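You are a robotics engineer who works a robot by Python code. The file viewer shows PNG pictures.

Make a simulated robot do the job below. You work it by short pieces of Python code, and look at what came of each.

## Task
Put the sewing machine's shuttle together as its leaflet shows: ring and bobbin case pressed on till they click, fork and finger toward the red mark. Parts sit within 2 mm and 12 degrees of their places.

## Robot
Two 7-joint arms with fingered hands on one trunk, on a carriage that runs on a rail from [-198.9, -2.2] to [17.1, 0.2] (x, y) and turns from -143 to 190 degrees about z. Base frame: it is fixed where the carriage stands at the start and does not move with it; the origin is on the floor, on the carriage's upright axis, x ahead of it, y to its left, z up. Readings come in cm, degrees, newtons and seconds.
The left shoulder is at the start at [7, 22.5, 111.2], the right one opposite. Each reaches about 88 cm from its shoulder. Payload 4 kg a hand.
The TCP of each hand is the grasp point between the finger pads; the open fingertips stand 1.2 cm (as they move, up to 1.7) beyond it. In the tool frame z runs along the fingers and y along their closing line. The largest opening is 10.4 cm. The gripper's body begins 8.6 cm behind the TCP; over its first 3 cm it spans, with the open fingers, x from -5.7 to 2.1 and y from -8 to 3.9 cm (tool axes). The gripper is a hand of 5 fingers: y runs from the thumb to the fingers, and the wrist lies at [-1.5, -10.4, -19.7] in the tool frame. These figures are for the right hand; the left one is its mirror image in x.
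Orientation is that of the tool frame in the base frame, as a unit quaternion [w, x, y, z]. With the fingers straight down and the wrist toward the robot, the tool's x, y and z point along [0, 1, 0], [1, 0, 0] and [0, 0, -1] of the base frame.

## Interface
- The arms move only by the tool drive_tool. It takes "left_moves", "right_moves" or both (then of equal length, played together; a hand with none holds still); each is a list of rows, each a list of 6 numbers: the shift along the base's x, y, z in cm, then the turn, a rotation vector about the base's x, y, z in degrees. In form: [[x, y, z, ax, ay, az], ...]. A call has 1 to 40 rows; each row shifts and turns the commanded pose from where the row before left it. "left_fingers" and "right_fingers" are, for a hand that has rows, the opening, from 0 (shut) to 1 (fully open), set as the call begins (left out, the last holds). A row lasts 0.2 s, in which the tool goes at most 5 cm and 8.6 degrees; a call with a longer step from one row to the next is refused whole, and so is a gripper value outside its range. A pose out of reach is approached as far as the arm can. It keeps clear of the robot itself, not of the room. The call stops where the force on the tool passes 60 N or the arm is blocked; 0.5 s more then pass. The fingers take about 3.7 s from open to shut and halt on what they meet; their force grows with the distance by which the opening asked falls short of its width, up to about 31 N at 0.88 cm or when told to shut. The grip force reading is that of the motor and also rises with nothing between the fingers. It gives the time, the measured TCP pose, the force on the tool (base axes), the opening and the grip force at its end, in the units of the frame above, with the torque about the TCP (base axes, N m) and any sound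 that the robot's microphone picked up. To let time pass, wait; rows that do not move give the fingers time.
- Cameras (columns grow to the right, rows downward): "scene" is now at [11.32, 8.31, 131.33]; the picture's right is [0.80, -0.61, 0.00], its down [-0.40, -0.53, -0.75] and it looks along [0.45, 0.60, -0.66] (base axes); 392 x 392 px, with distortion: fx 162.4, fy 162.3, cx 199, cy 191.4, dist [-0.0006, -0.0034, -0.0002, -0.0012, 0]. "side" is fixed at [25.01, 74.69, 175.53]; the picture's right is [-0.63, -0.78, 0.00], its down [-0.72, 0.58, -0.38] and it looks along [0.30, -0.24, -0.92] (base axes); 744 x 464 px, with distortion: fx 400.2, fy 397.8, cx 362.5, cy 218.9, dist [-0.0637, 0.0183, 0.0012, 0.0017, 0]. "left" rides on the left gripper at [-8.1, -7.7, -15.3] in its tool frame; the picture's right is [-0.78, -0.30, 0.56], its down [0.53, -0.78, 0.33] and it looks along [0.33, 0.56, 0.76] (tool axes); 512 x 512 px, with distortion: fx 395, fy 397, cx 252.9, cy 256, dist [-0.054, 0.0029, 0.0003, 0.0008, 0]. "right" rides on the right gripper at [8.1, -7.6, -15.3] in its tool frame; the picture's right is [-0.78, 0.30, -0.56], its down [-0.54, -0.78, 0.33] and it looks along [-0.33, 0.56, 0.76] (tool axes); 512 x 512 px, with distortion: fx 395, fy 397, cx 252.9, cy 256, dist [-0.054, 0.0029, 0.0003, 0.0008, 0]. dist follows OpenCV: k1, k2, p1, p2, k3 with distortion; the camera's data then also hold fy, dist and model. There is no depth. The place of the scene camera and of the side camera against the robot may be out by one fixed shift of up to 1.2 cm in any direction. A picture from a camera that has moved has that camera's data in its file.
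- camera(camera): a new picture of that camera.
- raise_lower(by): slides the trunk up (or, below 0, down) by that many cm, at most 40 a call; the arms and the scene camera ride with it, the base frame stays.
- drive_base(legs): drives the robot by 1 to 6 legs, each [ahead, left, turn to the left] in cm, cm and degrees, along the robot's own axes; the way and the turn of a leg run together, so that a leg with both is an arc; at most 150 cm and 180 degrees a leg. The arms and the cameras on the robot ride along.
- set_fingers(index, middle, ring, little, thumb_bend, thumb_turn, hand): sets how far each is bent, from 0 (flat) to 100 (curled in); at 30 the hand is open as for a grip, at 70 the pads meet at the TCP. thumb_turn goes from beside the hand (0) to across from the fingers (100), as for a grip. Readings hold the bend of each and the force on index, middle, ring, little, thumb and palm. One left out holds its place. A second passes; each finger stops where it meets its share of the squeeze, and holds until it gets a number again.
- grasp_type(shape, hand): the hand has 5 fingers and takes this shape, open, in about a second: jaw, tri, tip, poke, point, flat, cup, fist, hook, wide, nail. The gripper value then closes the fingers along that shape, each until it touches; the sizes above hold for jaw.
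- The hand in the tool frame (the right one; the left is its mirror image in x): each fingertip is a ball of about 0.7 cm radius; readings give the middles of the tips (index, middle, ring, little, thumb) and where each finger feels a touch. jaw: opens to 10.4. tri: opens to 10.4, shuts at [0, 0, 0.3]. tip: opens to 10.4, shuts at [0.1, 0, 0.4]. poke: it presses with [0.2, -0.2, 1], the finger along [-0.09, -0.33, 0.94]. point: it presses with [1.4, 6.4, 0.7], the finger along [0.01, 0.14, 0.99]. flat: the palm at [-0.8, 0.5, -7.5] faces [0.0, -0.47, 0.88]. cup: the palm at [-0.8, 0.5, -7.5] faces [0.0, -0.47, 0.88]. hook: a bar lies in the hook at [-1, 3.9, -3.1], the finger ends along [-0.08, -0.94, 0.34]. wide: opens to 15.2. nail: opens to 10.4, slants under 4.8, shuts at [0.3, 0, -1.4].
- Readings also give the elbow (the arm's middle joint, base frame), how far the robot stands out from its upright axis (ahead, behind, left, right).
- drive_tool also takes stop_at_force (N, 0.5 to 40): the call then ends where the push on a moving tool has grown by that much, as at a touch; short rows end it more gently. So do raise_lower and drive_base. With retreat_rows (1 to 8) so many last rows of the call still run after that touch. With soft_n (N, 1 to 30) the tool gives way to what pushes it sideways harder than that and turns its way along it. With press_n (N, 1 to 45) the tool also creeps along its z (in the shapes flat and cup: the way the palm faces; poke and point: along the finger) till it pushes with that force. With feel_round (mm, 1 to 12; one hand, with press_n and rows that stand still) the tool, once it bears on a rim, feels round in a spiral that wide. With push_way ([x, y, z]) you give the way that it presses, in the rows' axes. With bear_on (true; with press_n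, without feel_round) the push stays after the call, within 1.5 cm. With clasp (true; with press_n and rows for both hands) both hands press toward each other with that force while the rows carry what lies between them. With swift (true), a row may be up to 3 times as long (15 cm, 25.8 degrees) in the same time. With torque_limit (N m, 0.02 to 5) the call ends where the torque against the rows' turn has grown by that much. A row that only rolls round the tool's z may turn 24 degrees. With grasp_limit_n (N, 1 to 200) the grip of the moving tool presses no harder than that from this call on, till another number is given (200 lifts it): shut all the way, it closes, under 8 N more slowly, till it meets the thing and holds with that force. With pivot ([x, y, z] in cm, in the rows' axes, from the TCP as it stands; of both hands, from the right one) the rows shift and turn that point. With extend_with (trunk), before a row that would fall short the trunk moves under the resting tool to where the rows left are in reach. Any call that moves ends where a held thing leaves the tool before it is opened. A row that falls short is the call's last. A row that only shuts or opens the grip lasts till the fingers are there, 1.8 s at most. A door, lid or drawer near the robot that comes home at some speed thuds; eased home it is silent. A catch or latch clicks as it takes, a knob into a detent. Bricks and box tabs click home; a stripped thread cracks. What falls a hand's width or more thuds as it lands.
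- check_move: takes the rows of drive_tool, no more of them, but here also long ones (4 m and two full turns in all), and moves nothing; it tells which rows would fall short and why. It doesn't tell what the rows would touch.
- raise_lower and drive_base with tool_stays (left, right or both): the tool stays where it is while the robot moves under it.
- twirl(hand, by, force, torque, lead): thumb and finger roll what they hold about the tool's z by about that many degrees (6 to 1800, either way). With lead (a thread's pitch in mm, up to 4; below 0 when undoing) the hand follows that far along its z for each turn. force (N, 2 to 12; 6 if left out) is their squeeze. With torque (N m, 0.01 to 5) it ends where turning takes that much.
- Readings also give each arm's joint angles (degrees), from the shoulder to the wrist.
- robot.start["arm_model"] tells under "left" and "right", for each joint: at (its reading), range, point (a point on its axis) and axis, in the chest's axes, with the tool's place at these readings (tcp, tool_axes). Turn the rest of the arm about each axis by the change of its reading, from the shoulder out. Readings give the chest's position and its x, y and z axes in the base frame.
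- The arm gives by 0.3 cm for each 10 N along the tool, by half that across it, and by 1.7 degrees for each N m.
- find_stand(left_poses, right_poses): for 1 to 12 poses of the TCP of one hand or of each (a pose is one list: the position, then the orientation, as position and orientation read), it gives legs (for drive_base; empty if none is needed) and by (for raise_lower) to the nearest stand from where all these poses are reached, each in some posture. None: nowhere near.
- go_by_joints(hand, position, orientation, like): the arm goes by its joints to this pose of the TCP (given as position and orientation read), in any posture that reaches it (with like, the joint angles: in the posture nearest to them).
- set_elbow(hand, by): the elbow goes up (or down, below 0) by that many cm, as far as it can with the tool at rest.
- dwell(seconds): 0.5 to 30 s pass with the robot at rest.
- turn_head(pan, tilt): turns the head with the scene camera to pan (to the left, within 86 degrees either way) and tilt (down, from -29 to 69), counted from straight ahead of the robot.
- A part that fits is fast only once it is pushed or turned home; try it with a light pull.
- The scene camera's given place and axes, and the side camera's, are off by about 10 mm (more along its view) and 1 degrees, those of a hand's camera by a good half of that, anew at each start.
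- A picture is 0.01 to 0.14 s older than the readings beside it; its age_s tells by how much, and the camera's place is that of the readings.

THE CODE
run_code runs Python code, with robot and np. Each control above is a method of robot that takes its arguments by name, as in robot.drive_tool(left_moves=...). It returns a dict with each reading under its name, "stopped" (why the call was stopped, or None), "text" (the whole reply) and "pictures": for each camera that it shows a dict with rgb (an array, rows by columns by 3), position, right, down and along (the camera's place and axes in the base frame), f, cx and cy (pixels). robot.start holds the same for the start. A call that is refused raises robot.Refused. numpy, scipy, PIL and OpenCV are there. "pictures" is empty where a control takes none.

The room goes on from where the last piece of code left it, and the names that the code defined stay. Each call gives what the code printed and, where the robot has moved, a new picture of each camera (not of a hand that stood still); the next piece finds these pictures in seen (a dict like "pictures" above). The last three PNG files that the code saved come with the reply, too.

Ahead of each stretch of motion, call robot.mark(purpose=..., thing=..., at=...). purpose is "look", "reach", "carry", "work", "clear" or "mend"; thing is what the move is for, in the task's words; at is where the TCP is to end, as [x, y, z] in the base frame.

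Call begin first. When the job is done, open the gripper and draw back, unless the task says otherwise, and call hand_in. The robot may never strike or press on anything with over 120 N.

Request:
begin()

```text
The code runs in /workdir/runs/start0.
clock: 0.0
left_position: [37.64, 47.49, 99.36]
left_orientation: [0.0, 0.707, 0.707, 0.001]
left_ft_force: [0.5, -0.4, -0.4]
left_ft_torque: [-0.03, 0.03, -0.04]
left_gripper_width: 10.39
left_gripper_force: 0.1
left_shape: jaw
left_bend: [30.0, 30.0, 30.0, 30.0, 30.0, 97.0]
left_finger forces: [0.0, 0.1, 0.1, 0.0, 0.0, 0.1]
left_fingertips: [[-0.59, 5.85, 0.32], [1.09, 5.88, 0.37], [2.8, 6.01, 0.0], [4.38, 5.68, -1.83], [-0.01, -5.83, 0.19]]
left_joint angles: [-13.7, 61.8, 52.9, 124.7, 74.9, -98.8, 11.2]
left_elbow: [4.72, 53.38, 96.67]
right_position: [61.93, 8.79, 109.84]
right_orientation: [0.0, 0.707, 0.708, 0.0]
right_ft_force: [-0.2, 0.2, -0.6]
right_ft_torque: [-0.01, 0.0, 0.0]
right_gripper_width: 10.37
right_gripper_force: 0.0
right_shape: jaw
right_bend: [30.0, 30.0, 30.0, 30.0, 30.0, 97.0]
right_finger forces: [0.0, 0.0, 0.0, 0.1, 0.0, 0.0]
right_fingertips: [[0.62, 5.77, 0.3], [-1.14, 5.96, 0.42], [-2.87, 5.96, 0.01], [-4.32, 5.75, -1.86], [-0.04, -5.92, 0.22]]
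right_joint angles: [110.7, 1.8, -87.3, 69.4, -106.0, 86.3, -112.2]
right_elbow: [39.04, -21.72, 123.51]
trunk travel left (down, up): [-60.7, 33.3]
robot x, y, heading: [-0.12, -0.16, 0.0]
stands out: [69.5, 221.1, 59.9, 28.4]
chest position: [-0.03, 0.06, 111.09]
chest axes: [[1.0, 0.0, 0.0], [0.0, 1.0, 0.0], [0.0, 0.0, 1.0]]
head pan, tilt: [52.8, 41.3]
at 0 s; pictures: scene, right, left, side
```

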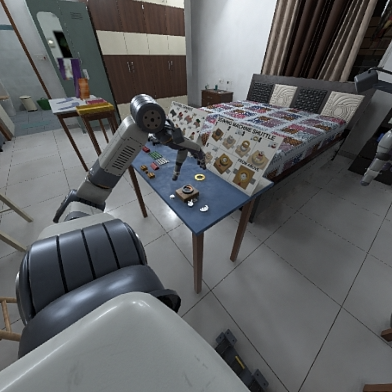

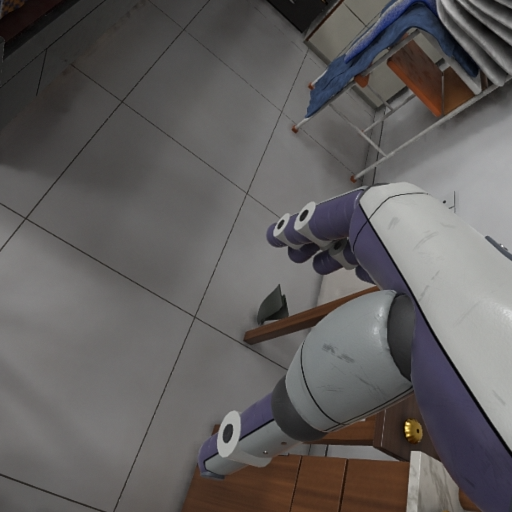

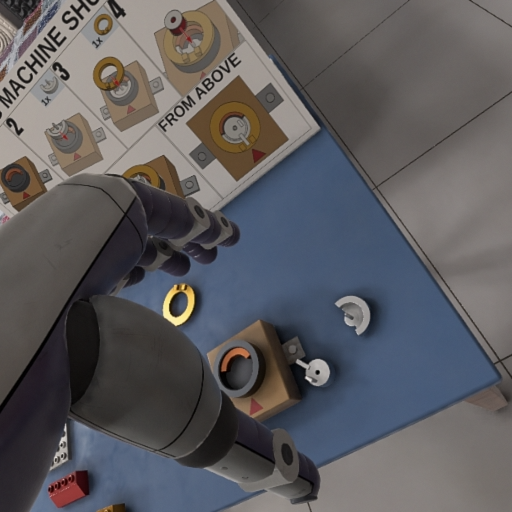

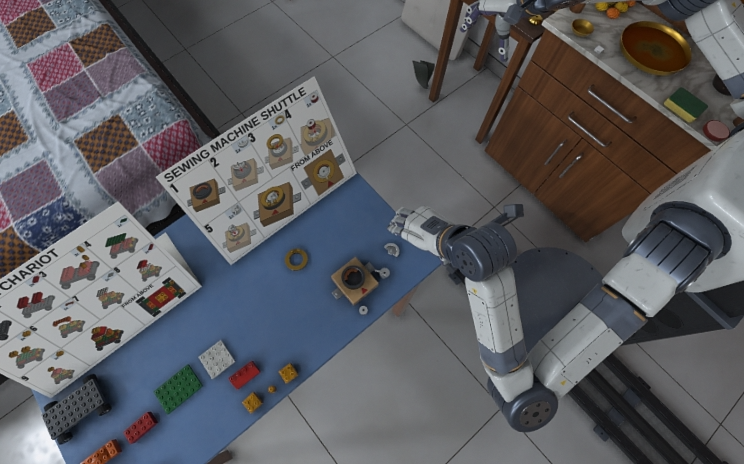

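```python
from PIL import Image
import cv2
print(robot.start.keys())
P=robot.start['pictures']
for k,v in P.items():
    print(k,{a:(b if a!='rgb' else b.shape) for a,b in v.items()})
def crop(p,box,s,name):
    im=Image.fromarray(p['rgb'] if isinstance(p,dict) else p).crop(box)
    im=im.resize((int(im.width*s),int(im.height*s)),Image.LANCZOS); im.save(name)
crop(P['side'],(150,65,370,275),5,'a.png')
crop(P['left'],(0,0,330,230),4,'b.png')
crop(P['left'],(150,260,400,440),5,'c.png')
print(robot.start['arm_model'])
```

```text
dict_keys(['stopped', 'text', 'clock', 'left_position', 'left_orientation', 'left_ft_force', 'left_ft_torque', 'left_gripper_width', 'left_gripper_force', 'left_shape', 'left_bend', 'left_finger forces', 'left_fingertips', 'left_joint angles', 'left_elbow', 'right_position', 'right_orientation', 'right_ft_force', 'right_ft_torque', 'right_gripper_width', 'right_gripper_force', 'right_shape', 'right_bend', 'right_finger forces', 'right_fingertips', 'right_joint angles', 'right_elbow', 'trunk travel left (down, up)', 'robot x, y, heading', 'stands out', 'chest position', 'chest axes', 'head pan, tilt', 'pictures', 'arm_model'])
scene {'position': array([ 11.32,   8.31, 131.33]), 'right': array([ 0.7961, -0.6052,  0.    ]), 'down': array([-0.3996, -0.5257, -0.751 ]), 'along': array([ 0.4545,  0.5978, -0.6603]), 'f': 162.4, 'cx': 199.0, 'cy': 191.4, 'fy': 162.3, 'dist': array([-0.0006, -0.0034, -0.0002, -0.0012,  0.    ]), 'model': 'radial', 'age_s': 0.134, 'rgb': (392, 392, 3)}
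right {'position': array([ 54.24,  16.7 , 125.08]), 'right': array([ 0.2971, -0.7763,  0.556 ]), 'down': array([-0.7772, -0.5349, -0.3315]), 'along': array([ 0.5547, -0.3335, -0.7623]), 'f': 395.0, 'cx': 252.9, 'cy': 256.0, 'fy': 397.0, 'dist': array([-0.054 ,  0.0029,  0.0003,  0.0008,  0.    ]), 'model': 'radial', 'age_s': 0.111, 'rgb': (512, 512, 3)}
left {'position': array([ 30.03,  39.38, 114.62]), 'right': array([-0.2983, -0.7761, -0.5555]), 'down': array([-0.7758,  0.5362, -0.3325]), 'along': array([ 0.5559,  0.3318, -0.7621]), 'f': 395.0, 'cx': 252.9, 'cy': 256.0, 'fy': 397.0, 'dist': array([-0.054 ,  0.0029,  0.0003,  0.0008,  0.    ]), 'model': 'radial', 'age_s': 0.112, 'rgb': (512, 512, 3)}
side {'position': array([ 25.01,  74.69, 175.53]), 'right': array([-0.6284, -0.7779,  0.    ]), 'down': array([-0.7189,  0.5807, -0.382 ]), 'along': array([ 0.2972, -0.2401, -0.9241]), 'f': 400.2, 'cx': 362.5, 'cy': 218.9, 'fy': 397.8, 'dist': array([-0.0637,  0.0183,  0.0012,  0.0017,  0.    ]), 'model': 'radial', 'age_s': 0.135, 'rgb': (464, 744, 3)}
{'left': {'at': [-13.73, 61.77, 52.93, 124.75, 74.86, -98.8, 11.21], 'range': [[-66.0, 170.0], [-23.0, 147.0], [-147.0, 147.0], [2.0, 144.0], [-164.0, 164.0], [-115.0, 115.0], [-172.0, 172.0]], 'point': [[7.0, 15.5, 0.0], [7.0, 22.5, 0.0], [5.85, 31.49, -4.69], [4.69, 53.21, -14.54], [12.35, 53.12, -7.46], [27.19, 48.94, 7.89], [30.5, 48.94, 3.5]], 'axis': [[0.0, -1.0, 0.0], [0.9714, 0.0, -0.2373], [0.1123, -0.881, 0.4595], [0.6491, -0.2851, -0.7053], [-0.6822, 0.1921, -0.7055], [-0.1555, -0.9809, -0.1167], [-0.6017, 0.0003, 0.7987]], 'slides': [False, False, False, False, False, False, False], 'tcp': [37.63, 47.43, -11.83], 'tool_axes': [[0.0001, 1.0, -0.0003], [1.0, -0.0001, -0.0001], [-0.0001, -0.0003, -1.0]]}, 'right': {'at':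 [110.73, 1.77, -87.28, 69.44, -105.95, 86.34, -112.22], 'range': [[-66.0, 170.0], [-23.0, 147.0], [-147.0, 147.0], [2.0, 144.0], [-164.0, 164.0], [-115.0, 115.0], [-172.0, 172.0]], 'point': [[7.0, -15.5, 0.0], [7.0, -22.5, 0.0], [16.53, -22.82, 3.61], [38.81, -21.56, 12.14], [44.03, -12.85, 14.57], [51.42, 7.25, 18.4], [54.72, 7.25, 14.01]], 'axis': [[0.0, -1.0, 0.0], [0.3541, 0.0, -0.9352], [0.9348, -0.031, 0.3539], [-0.355, -0.0474, 0.9337], [0.3397, 0.9239, 0.1761], [-0.7398, 0.3781, -0.5565], [0.6012, 0.0003, -0.7991]], 'slides': [False, False, False, False, False, False, False], 'tcp': [61.85, 8.76, -1.33], 'tool_axes': [[-0.0003, 1.0, 0.0001], [1.0, 0.0003, -0.0007], [-0.0007, 0.0001, -1.0]]}}
at 0 s; pictures: a.png, b.png, c.png
```

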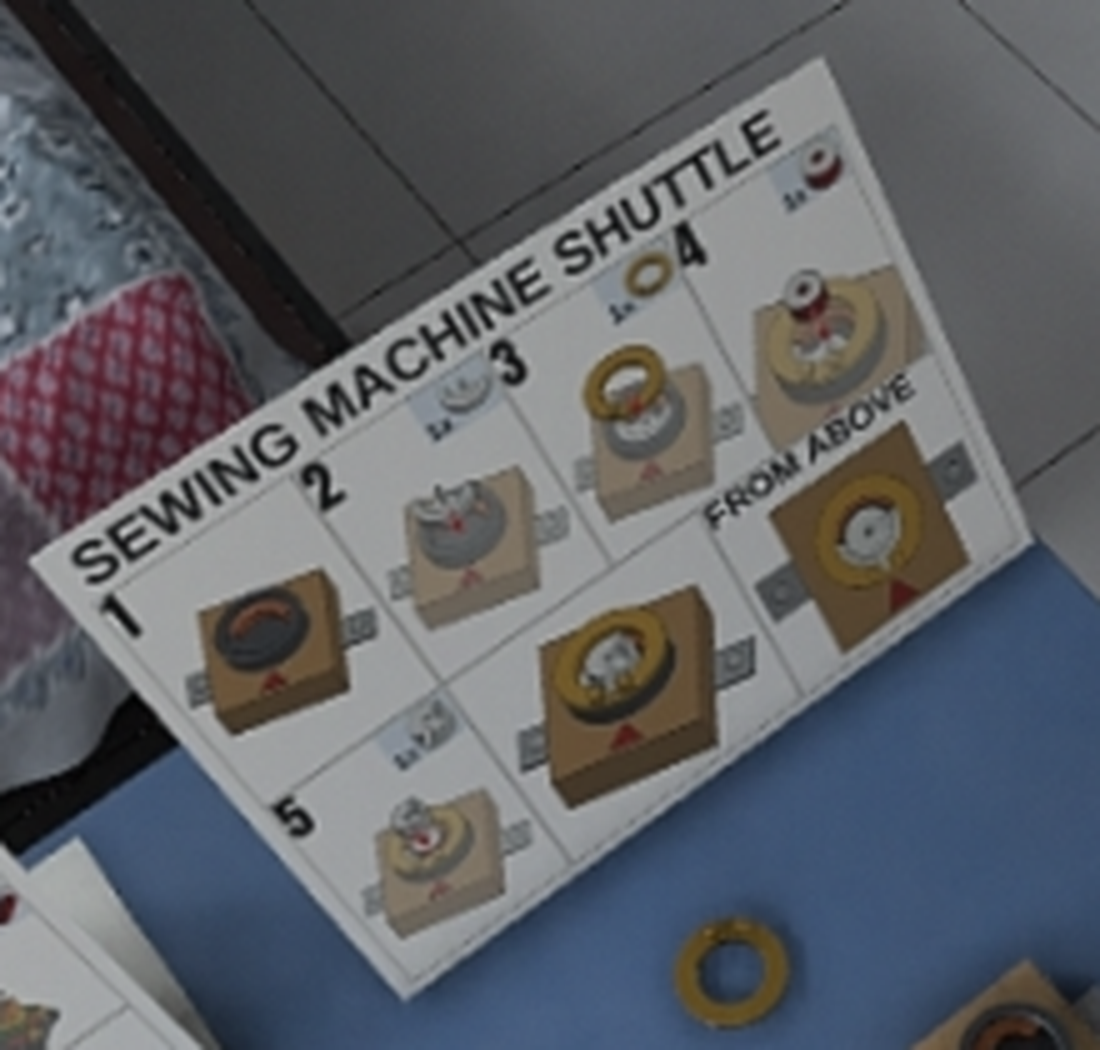

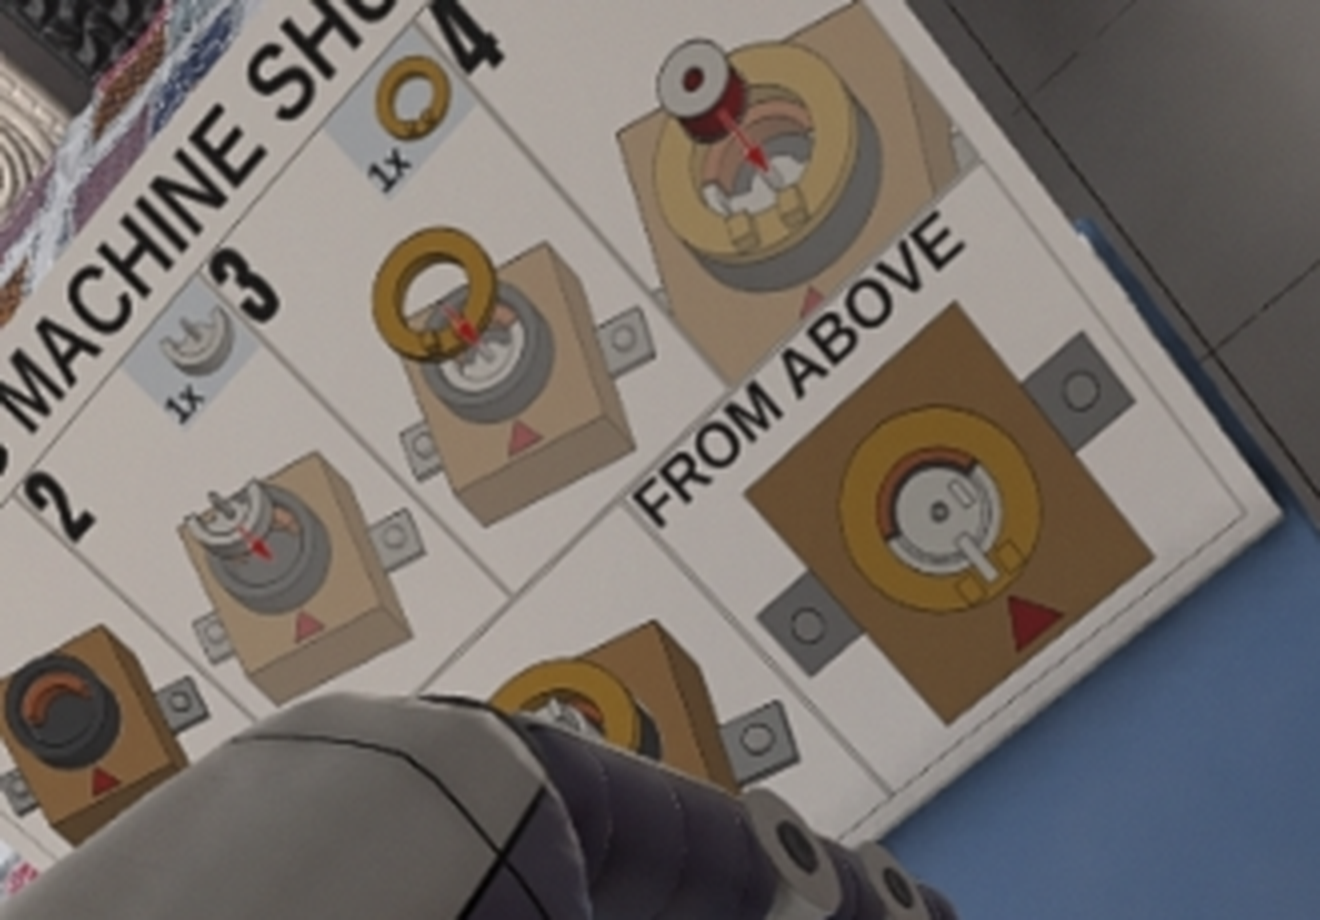

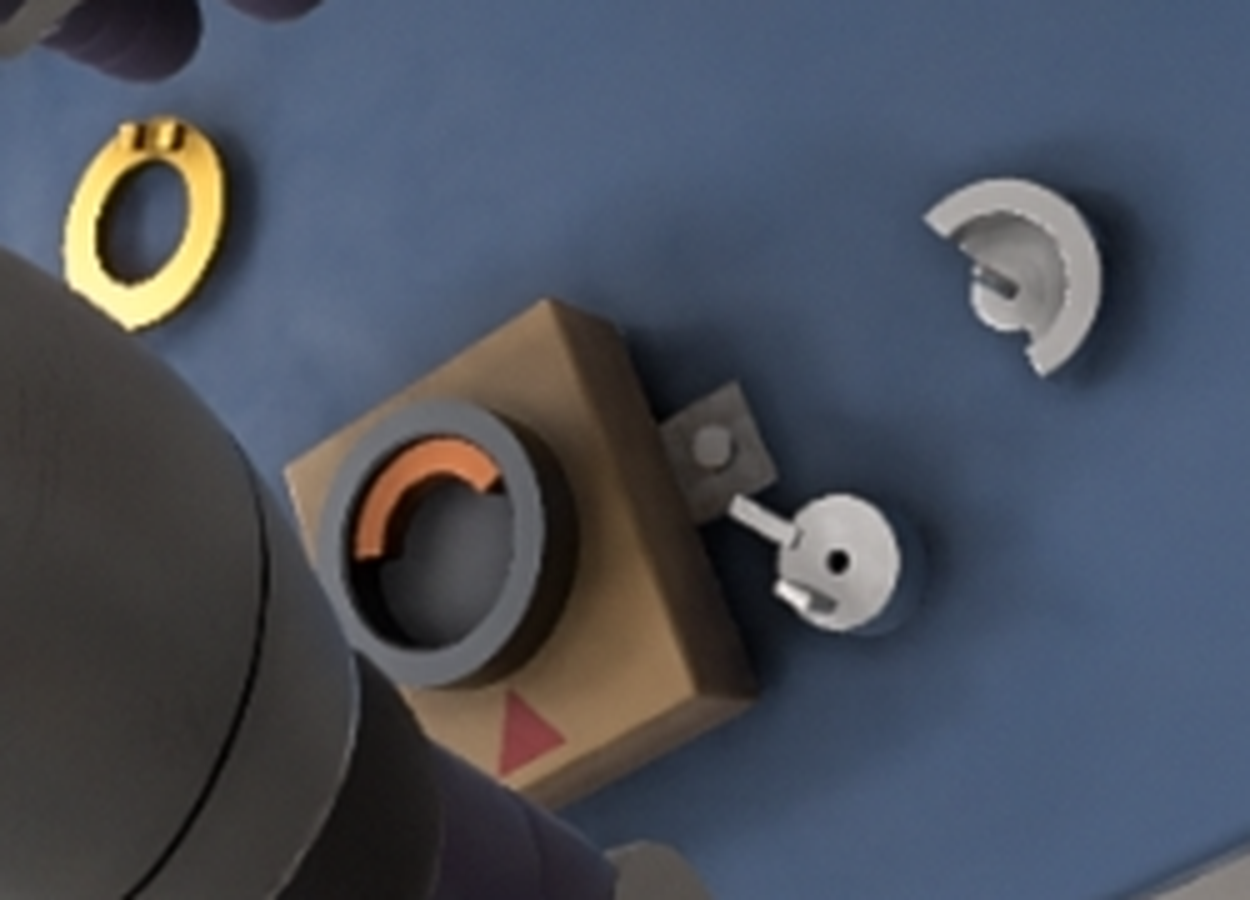

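```python
crop(P['side'],(270,220,430,340),8,'a.png')
crop(P['scene'],(150,150,250,240),10,'b.png')
crop(P['left'],(280,280,390,400),10,'c.png')
```

```text
at 0 s; pictures: a.png, b.png, c.png
```

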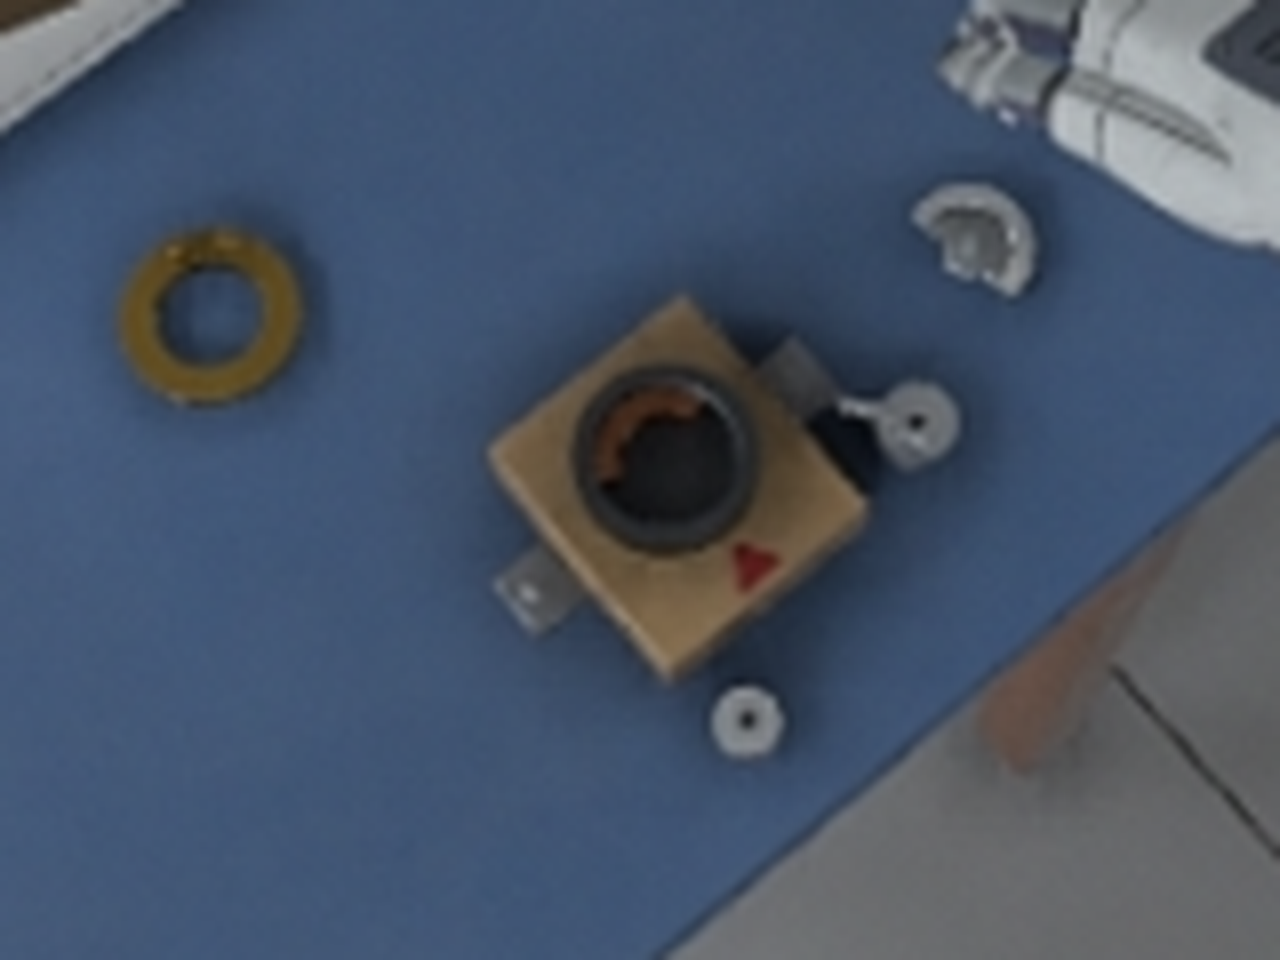

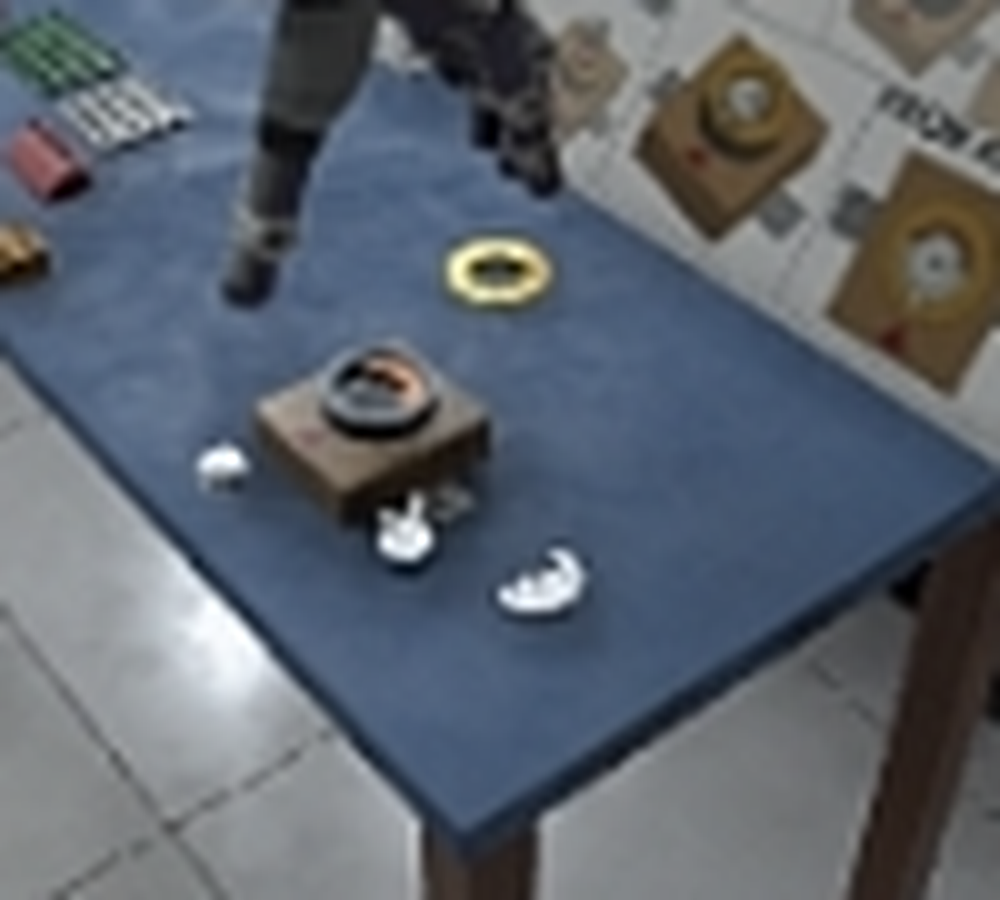

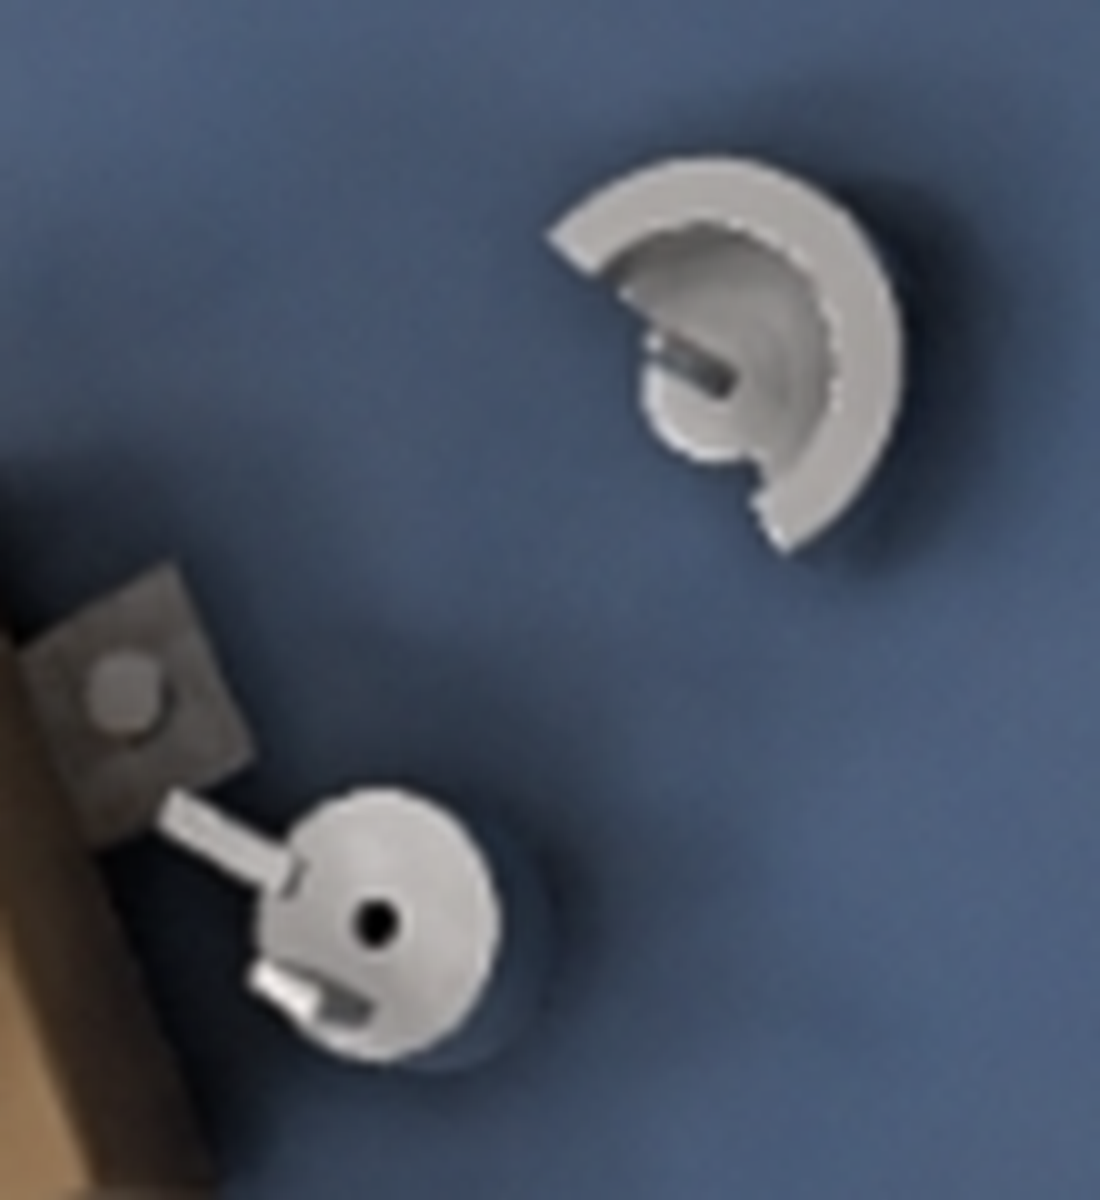

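```python
from scipy.spatial.transform import Rotation as Rot
from scipy.optimize import least_squares
np.set_printoptions(precision=3,suppress=True,linewidth=160)
def K(p): return np.array([[p['f'],0,p['cx']],[0,p['fy'],p['cy']],[0,0,1.]])
def Rc(p):
    M=np.array([p['right'],p['down'],p['along']]).T
    u,s,vt=np.linalg.svd(M); return u@vt
def ray(p,uv):
    x=cv2.undistortPoints(np.array([[uv]],float),K(p),np.array(p['dist'],float))[0,0]
    d=Rc(p)@np.array([x[0],x[1],1.]); return np.array(p['position'],float),d/np.linalg.norm(d)
def proj(p,X):
    X=np.atleast_2d(np.array(X,float)); Y=(X-p['position'])@Rc(p)
    uv,_=cv2.projectPoints(Y,np.zeros(3),np.zeros(3),K(p),np.array(p['dist'],float)); return uv[:,0]
def onz(p,uv,z):
    o,d=ray(p,uv); return o+d*(z-o[2])/d[2]
def tri(obs):
    A=np.zeros((3,3));b=np.zeros(3);rs=[ray(p,uv) for p,uv in obs]
    for o,d in rs:
        M=np.eye(3)-np.outer(d,d);A+=M;b+=M@o
    X=np.linalg.solve(A,b)
    return X,[round(float(np.linalg.norm(np.cross(X-o,d))),2) for o,d in rs]
def cp(box,s,x,y): return (box[0]+x/s-0.5,box[1]+y/s-0.5)
L=lambda x,y:(P['left'],cp((150,260),5,x,y))
S=lambda x,y:(P['side'],cp((270,220),8,x,y))
C=lambda x,y:(P['scene'],cp((150,150),10,x,y))
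F={'blk far right':[L(548,297),S(684,293),C(492,417)],
'blk near right':[L(697,696),S(868,507),C(340,490)],
'blk far left':[L(284,470),S(487,453)],
'blk near left':[S(667,683),C(254,407)],
'case hole':[L(838,561),S(917,422),C(405,538)],
'ring':[L(145,222),S(211,315),C(498,270)],
'race':[L(432,543),S(664,460),C(378,387)],
'hook tipA':[L(923,218),S(912,214)],
'hook tipB':[L(1043,378),S(1015,298)],
'bobbin':[S(748,720),C(223,462)],
'tri tip':[L(512,689),S(733,543)],
'tab corner':[L(737,380),S(797,335)],
'table corner':[(P['left'],(501,377)),(P['scene'],(196,233))]}
for k,o in F.items(): print(k,*tri(o), tri(o[:2])[0])
```

```text
blk far right [49.201 57.482 77.399] [0.21, 0.56, 0.67] [49.369 57.378 77.889]
blk near right [39.959 57.367 77.558] [0.11, 0.7, 0.59] [40.183 57.255 77.877]
blk far left [49.058 65.435 78.109] [0.25, 0.25] [49.058 65.435 78.109]
blk near left [39.882 65.502 77.125] [0.45, 0.45] [39.882 65.502 77.125]
case hole [41.424 54.086 76.001] [0.02, 0.63, 0.6] [41.669 53.977 76.212]
ring [58.792 69.564 75.469] [0.32, 0.52, 0.73] [58.922 69.424 76.019]
race [45.005 61.532 78.727] [0.14, 0.57, 0.59] [45.188 61.419 79.122]
hook tipA [47.439 49.4   75.431] [0.2, 0.2] [47.439 49.4   75.431]
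hook tipB [43.112 48.625 75.387] [0.21, 0.21] [43.112 48.625 75.387]
bobbin [37.397 64.199 75.765] [0.69, 0.69] [37.397 64.199 75.765]
tri tip [41.964 61.238 78.022] [0.33, 0.33] [41.964 61.238 78.022]
tab corner [46.566 54.938 75.188] [0.29, 0.29] [46.566 54.938 75.188]
table corner [33.747 39.462 75.141] [0.22, 0.22] [33.747 39.462 75.141]
at 0 s; pictures: none, as the robot has not moved
```

```python
def grab(cam,n=6):
    ims=[]
    for i in range(n):
        r=robot.camera(camera=cam); p=r['pictures'][cam]; ims.append(p['rgb'].astype(float))
    p=dict(p); p['avg']=np.mean(ims,0); p['rgb']=np.clip(p['avg']+.5,0,255).astype(np.uint8); p['r']={k:v for k,v in r.items() if k!='pictures'}
    p['sd']=np.std(ims,0).mean()
    return p
L0=grab('left',8);S0=grab('side',8);C0=grab('scene',4)
print(L0['sd'],S0['sd'],L0['r'].keys(), L0['r']['text'])
crop(L0,(150,0,290,190),7,'a.png')
crop(L0,(0,50,170,215),7,'b.png')
crop(L0,(155,275,310,430),7,'c.png')
```

```text
3.686118000463242 0.6903249607193638 dict_keys(['stopped', 'text', 'taken']) taken
at 0 s; pictures: a.png, b.png, c.png
```

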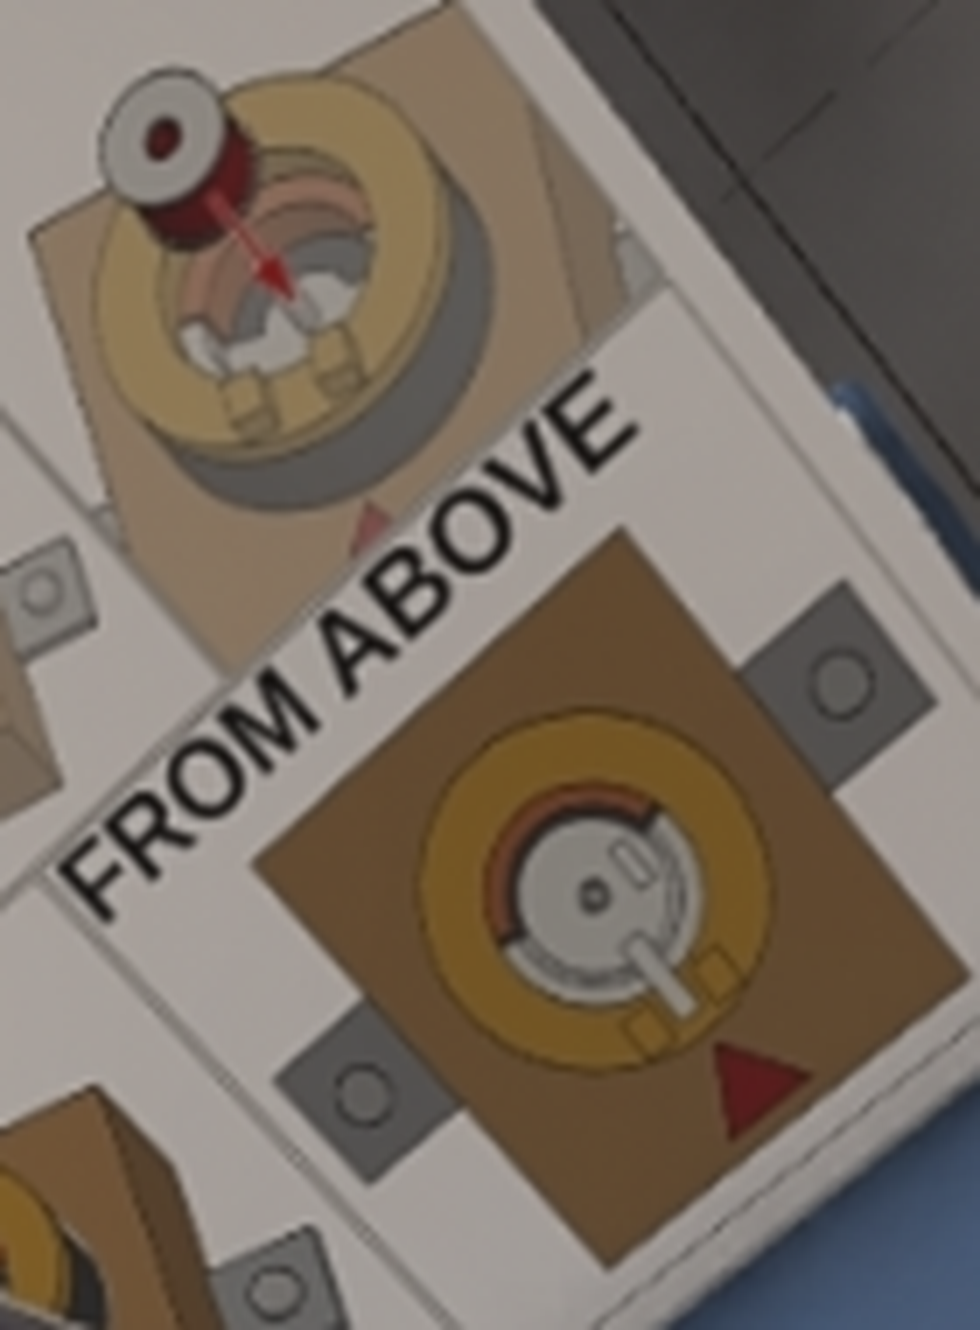

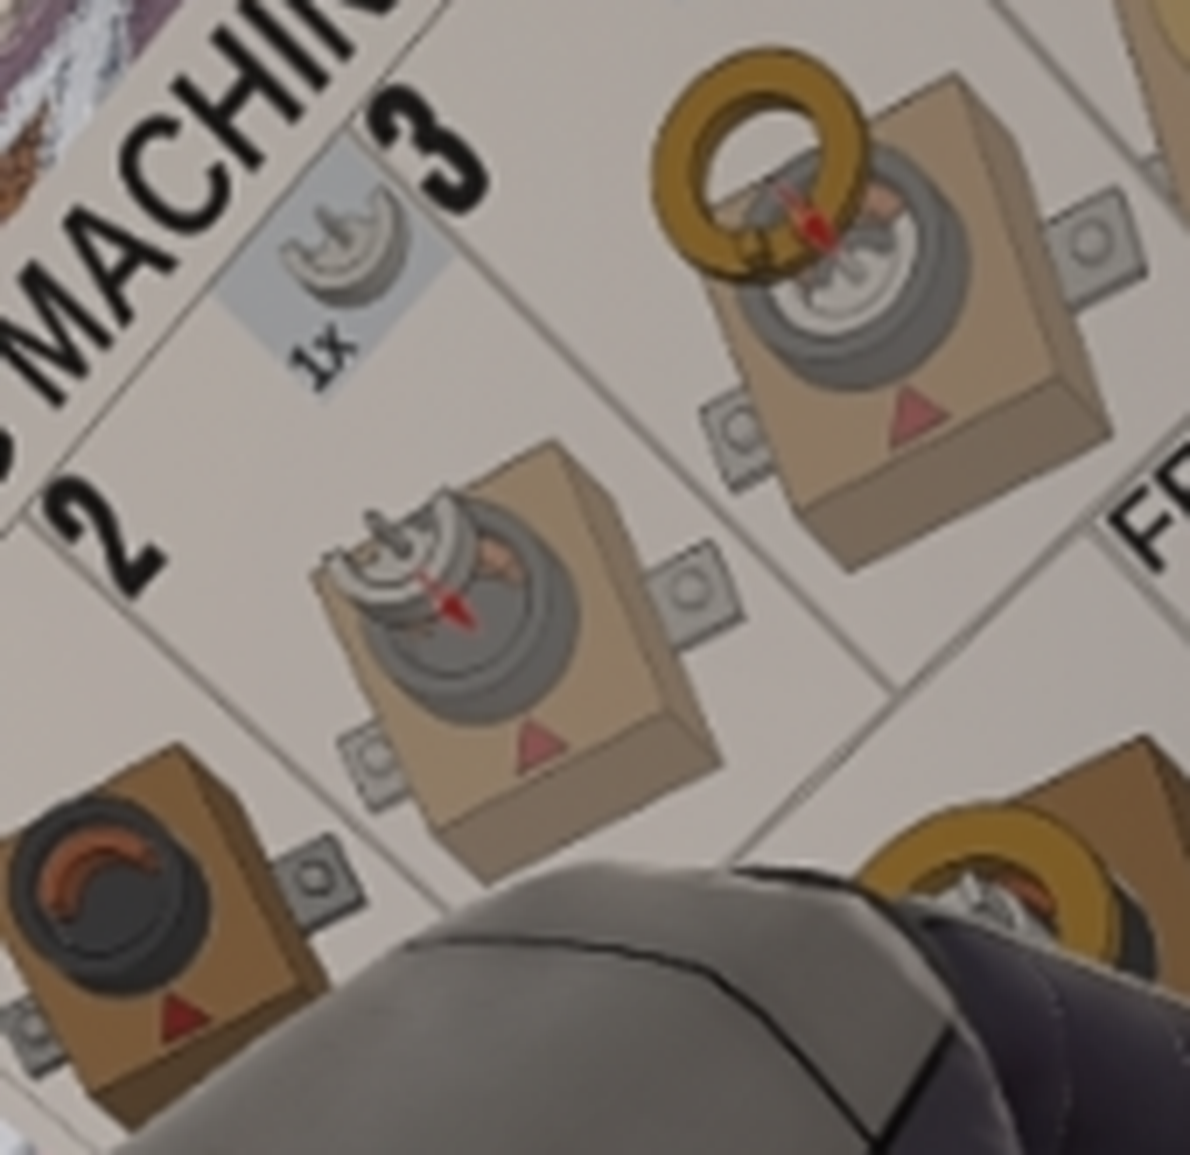

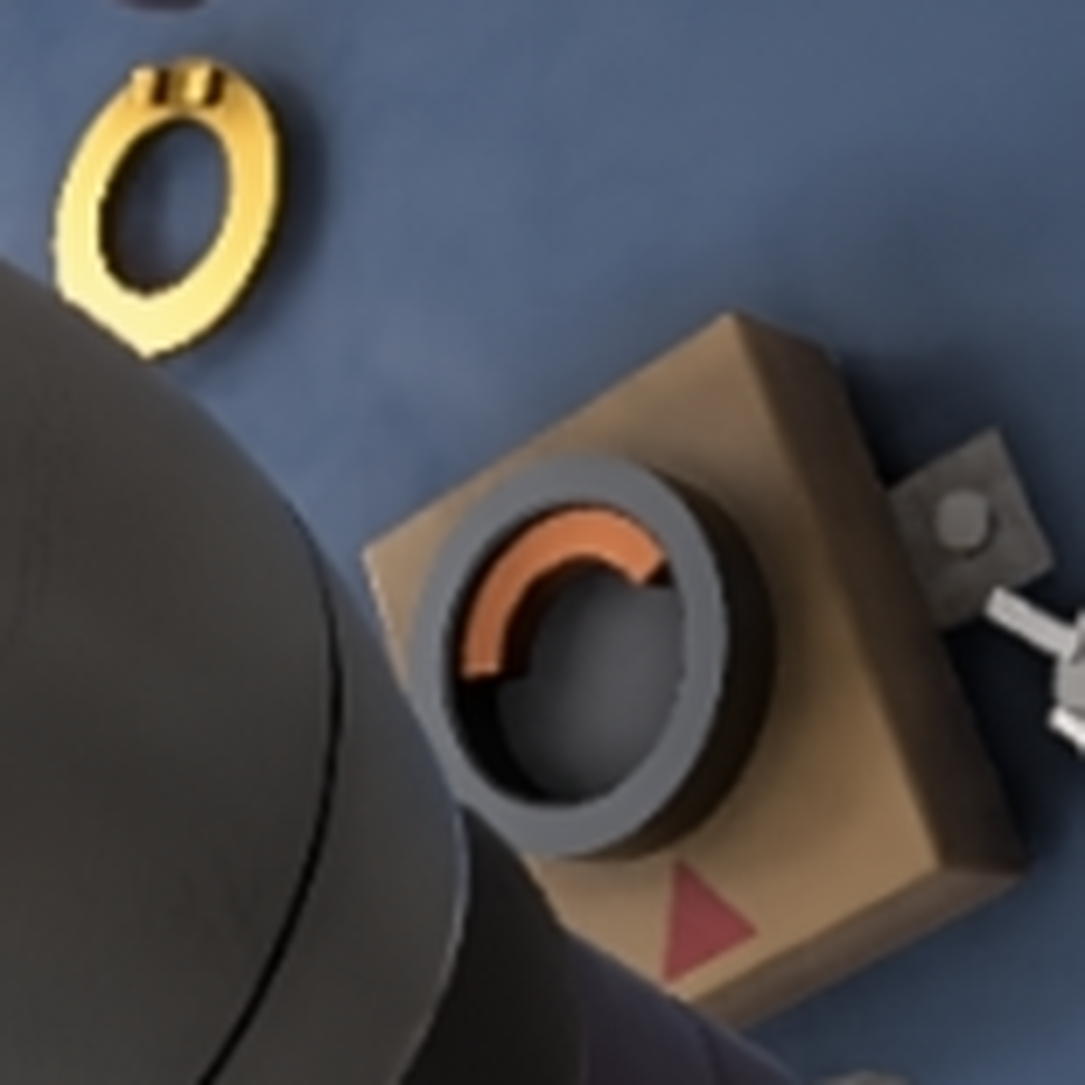

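```python
def height(p,uvb,uvt,zb):
    B=onz(p,uvb,zb)
    r=least_squares(lambda h:(proj(p,B+[0,0,h[0]])[0]-uvt),[1.])
    return B,r.x,r.fun
zt=75.0
c1=lambda x,y:cp((155,275),7,x,y); c2=lambda x,y:cp((280,280),10,x,y)
print('block',height(L0,c1(1028,868),c1(940,868),zt))
print('post',height(L0,c2(722,384),c2(655,343),zt+.2))
print('hook rim',height(L0,c2(625,295),c2(594,276),zt+.2))
print('case',height(L0,c2(552,945),c2(499,915),zt))
print('latch',height(L0,c2(360,1028),c2(310,1020),zt+1.3))
def circ(p,uvs,z):
    X=np.array([onz(p,u,z) for u in uvs])[:,:2]
    r=least_squares(lambda q:np.linalg.norm(X-q[:2],axis=1)-q[2],[*X.mean(0),2]);return r.x,np.abs(r.fun).max()
print('hook outer',circ(L0,[c2(*a) for a in [(546,236),(620,177),(715,155),(820,187),(885,265),(903,355),(880,455),(786,555)]],75.9))
print('hook inner',circ(L0,[c2(*a) for a in [(594,276),(645,236),(710,222),(780,247),(822,305),(836,370),(815,440),(762,495)]],75.9))
print('hook tips',onz(L0,c2(546,236),75.9),onz(L0,c2(786,555),75.9))
print('case',circ(L0,[c2(*a) for a in [(380,787),(465,826),(499,915),(465,1015),(380,1061),(257,920),(300,820)]],76.3),onz(L0,c2(376,922),76.3),onz(L0,c2(167,808),76.5))
print('race out',circ(L0,[c1(*a) for a in [(585,453),(680,498),(727,620),(690,770),(560,858),(412,690),(460,530)]],79.2))
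print('race in',circ(L0,[c1(*a) for a in [(585,502),(660,540),(688,630),(660,740),(560,805),(447,690),(480,565)]],79.2))
print('ring out',circ(L0,[c1(*a) for a in [(200,58),(262,90),(280,165),(245,280),(160,355),(54,240),(85,135)]],75.7))
print('ring in',circ(L0,[c1(*a) for a in [(185,118),(220,138),(230,185),(205,255),(150,295),(100,220),(125,155)]],75.7))
print('fork',onz(L0,c1(145,80),76.1),onz(L0,c1(195,80),76.1))
print('blk',[onz(L0,c1(*a),77.9) for a in [(735,311),(940,868),(360,553)]])
print('tri',[onz(L0,c1(*a),77.9) for a in [(680,857),(759,931),(663,985)]])
AM=robot.start['arm_model']['left']
def fk(q,full=False):
    R=np.eye(3);t=np.zeros(3);pts=[]
    for i in range(7):
        a=np.array(AM['axis'][i]);a/=np.linalg.norm(a);p=np.array(AM['point'][i])
        pts.append(R@p+t)
        Ri=Rot.from_rotvec(a*np.radians(q[i]-AM['at'][i])).as_matrix()
        t=t+R@(p-Ri@p);R=R@Ri
    o=(R@np.array(AM['tcp'])+t,R@np.array(AM['tool_axes']).T)
    return o+(np.array(pts),) if full else o
print(fk(AM['at']))
```

```text
block (array([39.97 , 57.289, 75.   ]), array([2.716]), array([ 0.176, -1.475]))
post (array([44.893, 48.509, 75.2  ]), array([1.899]), array([-0.07 ,  0.119]))
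hook rim (array([46.289, 49.02 , 75.2  ]), array([0.864]), array([-0.012,  0.019]))
case (array([40.638, 52.778, 75.   ]), array([1.45]), array([-0.395,  1.532]))
latch (array([40.44 , 54.584, 76.3  ]), array([1.144]), array([ 0.037, -0.186]))
hook outer (array([44.971, 48.508,  2.218]), np.float64(0.015009487724523929))
hook inner (array([44.937, 48.545,  1.527]), np.float64(0.02661883563309586))
hook tips [47.028 49.339 75.9  ] [42.742 48.544 75.9  ]
case (array([41.317, 53.984,  1.358]), np.float64(0.015905487738575808)) [41.315 53.983 76.3  ] [43.358 55.611 76.5  ]
race out (array([44.97 , 61.471,  3.021]), np.float64(0.046264591472333194))
race in (array([44.974, 61.461,  2.299]), np.float64(0.05011527834934837))
ring out (array([59.065, 69.795,  3.109]), np.float64(0.059952373592248254))
ring in (array([59.041, 69.795,  1.801]), np.float64(0.053352833797978505))
fork [61.642 69.245 76.1  ] [60.874 68.014 76.1  ]
blk [array([49.091, 57.377, 77.9  ]), array([39.799, 57.274, 77.9  ]), array([48.928, 65.666, 77.9  ])]
tri [array([41.713, 61.35 , 77.9  ]), array([40.184, 60.427, 77.9  ]), array([40.124, 62.29 , 77.9  ])]
(array([ 37.63,  47.43, -11.83]), array([[ 0.,  1., -0.],
       [ 1., -0., -0.],
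       [-0., -0., -1.]]))
at 0 s; pictures: none, as the robot has not moved
```

```python
def Rpsi(psi):
    c,s=np.cos(np.radians(psi)),np.sin(np.radians(psi))
    return np.array([[-s,c,0],[c,s,0],[0,0,-1.]]).T
rng=np.array(AM['range'])
def ik(X,R,q0,chest,w=0.002):
    def f(q):
        t,Rr=fk(q); return np.r_[t+chest-X,20*Rot.from_matrix(Rr@R.T).as_rotvec(),w*(q-q0)]
    r=least_squares(f,np.clip(q0,rng[:,0]+3.1,rng[:,1]-3.1),bounds=(rng[:,0]+3,rng[:,1]-3),max_nfev=40)
    return r.x,np.linalg.norm(r.fun[:6])
pl={'hook':[45,48.5,77],'race':[45,61.5,80],'ring':[59,69.8,76],'bob':[37.4,64.3,76],'case':[41.3,54,76]}
for chest in ([0,0,111.1],[0,0,100],[12,0,104]):
    print(chest)
    for k,X in pl.items():
        s=''
        q0,e=ik(np.array(X),Rpsi(40),np.array(AM['at']),np.array(chest))
        res={}
        for dr in (1,-1):
            q=q0
            for psi in range(40,40+dr*161,dr*20):
                q,e=ik(np.array(X),Rpsi(psi),q,np.array(chest));res[psi]=e
        print(' ',k,[a for a in sorted(res) if res[a]<.1])
print('leaflet')
print(tri([(L0,(320,129)),(S0,(356.5,173.5))]), onz(S0,(231,264.5),75.3), onz(S0,(356.5,173.5),75.3))
print(tri([(C0,(293,121)),(S0,(314.5,76))]),tri([(C0,(173,102)),(S0,(155.5,176.5))]))
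```

```text
[0, 0, 111.1]
  hook [-120, -100, -80, -60, -40, -20, 0, 20, 40, 60, 80, 100, 120, 140, 160, 180, 200]
  race [-120, -100, -80, -60, -40, -20, 0, 20, 40, 60, 80, 100, 120, 140, 160, 180, 200]
  ring [0, 20, 40, 60, 80, 100]
  bob [-120, -100, -80, -60, -40, -20, 0, 20, 40, 60, 80, 100, 120, 140, 160, 180, 200]
  case [-120, -100, -80, -60, -40, -20, 0, 20, 40, 60, 80, 100, 120, 140, 160, 180, 200]
[0, 0, 100]
  hook [-120, -100, -80, -60, -40, -20, 0, 20, 40, 60, 80, 100, 120, 140]
  race [-100, -80, -60, -40, -20, 0, 20, 40, 60, 80, 100, 120, 140, 160, 180]
  ring [0, 20, 40, 60, 80, 100]
  bob [-120, -100, -80, -60, -40, -20, 0, 20, 40, 60, 80, 100, 120, 140, 160, 180]
  case [-120, -100, -80, -60, -40, -20, 0, 20, 40, 60, 80, 100, 120, 140]
[12, 0, 104]
  hook [-120, -100, -80, -60, -40, -20, 0, 20, 40, 60, 80, 100, 120]
  race [-120, -100, -80, -60, -40, -20, 0, 20, 40, 60, 80, 100, 120, 160, 180, 200]
  ring [-40, -20, 0, 20, 40, 60, 80, 100, 120, 140, 160]
  bob [-120, -100, -80, -60, -40, -20, 0, 20, 40, 60, 80, 100, 120, 200]
  case [-120, -100, -80, -60, -40, -20, 0, 20, 40, 60, 80, 100, 120, 180, 200]
leaflet
(array([69.439, 40.924, 75.259]), [0.22, 0.22]) [68.751 83.48  75.3  ] [69.267 41.137 75.3  ]
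(array([ 82.582,  41.442, 107.455]), [2.61, 2.61]) (array([ 61.276,  83.647, 116.882]), [8.73, 8.73])
at 0 s; pictures: none, as the robot has not moved
```

```python
o,d=ray(S0,(314.5,76));print('leaflet top',o+d*(41.2-o[1])/d[1])
def Rq(q): return Rot.from_quat([q[1],q[2],q[3],q[0]]).as_matrix()
st={'r':robot.start}
cmd={'X':np.array(robot.start['left_position'],float),'R':Rq(robot.start['left_orientation'])}
def psi_of(R): return np.degrees(np.arctan2(R[1,1],R[0,1]))
def show(r):
    st['r']=r
    R=Rq(r['left_orientation'])
    print('t',r['clock'],'stop',r['stopped'],'pos',r['left_position'],'psi %.1f'%psi_of(R),'z',R[:,2],'F',r['left_ft_force'],'T',r['left_ft_torque'],'w',r['left_gripper_width'],'gf',r['left_gripper_force'])
    for l in r['text'].split('\n'):
        if not l.startswith(('right_','clock','left_position','left_orientation','left_ft_force:','left_ft_torque:','left_gripper','stands','chest axes','head','robot x','trunk')): print('   ',l)
def rows_to(X,R,n,ease=True,X0=None,R0=None):
    X0=cmd['X'] if X0 is None else np.array(X0,float);R0=cmd['R'] if R0 is None else R0
    d=np.r_[np.array(X)-X0,np.degrees(Rot.from_matrix(R@R0.T).as_rotvec())]
    t=np.linspace(0,1,n+1); s=(0.5*t+0.5*(3*t*t-2*t**3)) if ease else t
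    return [list(map(float,d*k)) for k in np.diff(s)]
def drive(rows,**kw):
    r=robot.drive_tool(left_moves=rows,**kw)
    if r['stopped'] or 'press_n' in kw or 'soft_n' in kw:
        cmd['X']=np.array(r['left_position'],float);cmd['R']=Rq(r['left_orientation'])
    else:
        for a in rows:
            cmd['X']=cmd['X']+a[:3];cmd['R']=Rot.from_rotvec(np.radians(a[3:])).as_matrix()@cmd['R']
    show(r);return r
V=[]
def snap(n=6):
    p=grab('left',n);r=st['r'];p['X']=np.array(r['left_position'],float);p['R']=Rq(r['left_orientation']);p['tips']=np.array(r['left_fingertips']);V.append(p);print('view',len(V)-1);return p
L0['X']=cmd['X'].copy();L0['R']=cmd['R'].copy();L0['tips']=np.array(robot.start['left_fingertips']);V.append(L0)
rows=rows_to([45,48.5,84],Rpsi(100.5),18)
print(robot.check_move(left_moves=rows)['text'])
robot.mark(purpose='reach',thing='shuttle hook',at=[45,48.5,77.2])
show(robot.grasp_type(shape='tip',hand='left'))
r=drive(rows_to([41.5,48,91],Rpsi(52),8),left_fingers=0.6)
p=snap()
```

```text
leaflet top [ 84.621  41.2   101.744]
every row is in reach
left fingertips at the last pose, as now bent (base frame): [[44.5, 54.2, 83.7], [42.8, 54.0, 83.6], [41.1, 53.8, 84.0], [39.7, 53.3, 85.9], [46.1, 42.6, 83.8]]
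t 0.9 stop None pos [37.63, 47.48, 99.37] psi -0.0 z [ 0.001  0.001 -1.   ] F [-0.4, -0.9, 0.4] T [0.03, 0.02, 0.0] w 10.3 gf 0.1
    left_shape: tip
    left_bend: [31.0, 90.0, 92.0, 92.0, 30.0, 97.0]
    left_finger forces: [0.0, 0.0, 0.0, 0.0, 0.1, 0.0]
    left_fingertips: [[-0.1, 5.83, 0.25], [0.94, -0.39, -4.29], [2.45, -0.78, -4.99], [3.62, -0.92, -5.52], [-0.01, -5.83, 0.19]]
    left_joint angles: [-13.7, 61.8, 52.9, 124.8, 74.9, -98.8, 11.2]
    left_elbow: [4.72, 53.38, 96.67]
    chest position: [-0.03, 0.06, 111.09]
t 3.0 stop None pos [41.53, 47.99, 90.96] psi 51.8 z [ 0.001 -0.003 -1.   ] F [-0.2, 0.8, 0.0] T [0.0, -0.03, 0.01] w 6.3 gf 0.0
    left_shape: tip
    left_bend: [46.0, 93.0, 95.0, 96.0, 47.0, 100.0]
    left_finger forces: [0.0, 0.1, 0.0, 0.0, 0.1, 0.0]
    left_fingertips: [[0.01, 3.82, 0.42], [0.84, -0.37, -4.76], [2.5, -0.67, -5.48], [3.58, -0.87, -6.15], [0.01, -3.94, 0.21]]
    left_joint angles: [-10.9, 71.0, 21.3, 128.3, 43.3, -101.0, 73.3]
    left_elbow: [6.7, 54.9, 100.66]
    left joints allow a turn about the tool's z of: [170.0, -30.0]
    chest position: [-0.03, 0.07, 111.08]
view 1
at 3 s; pictures: scene, left, side
```

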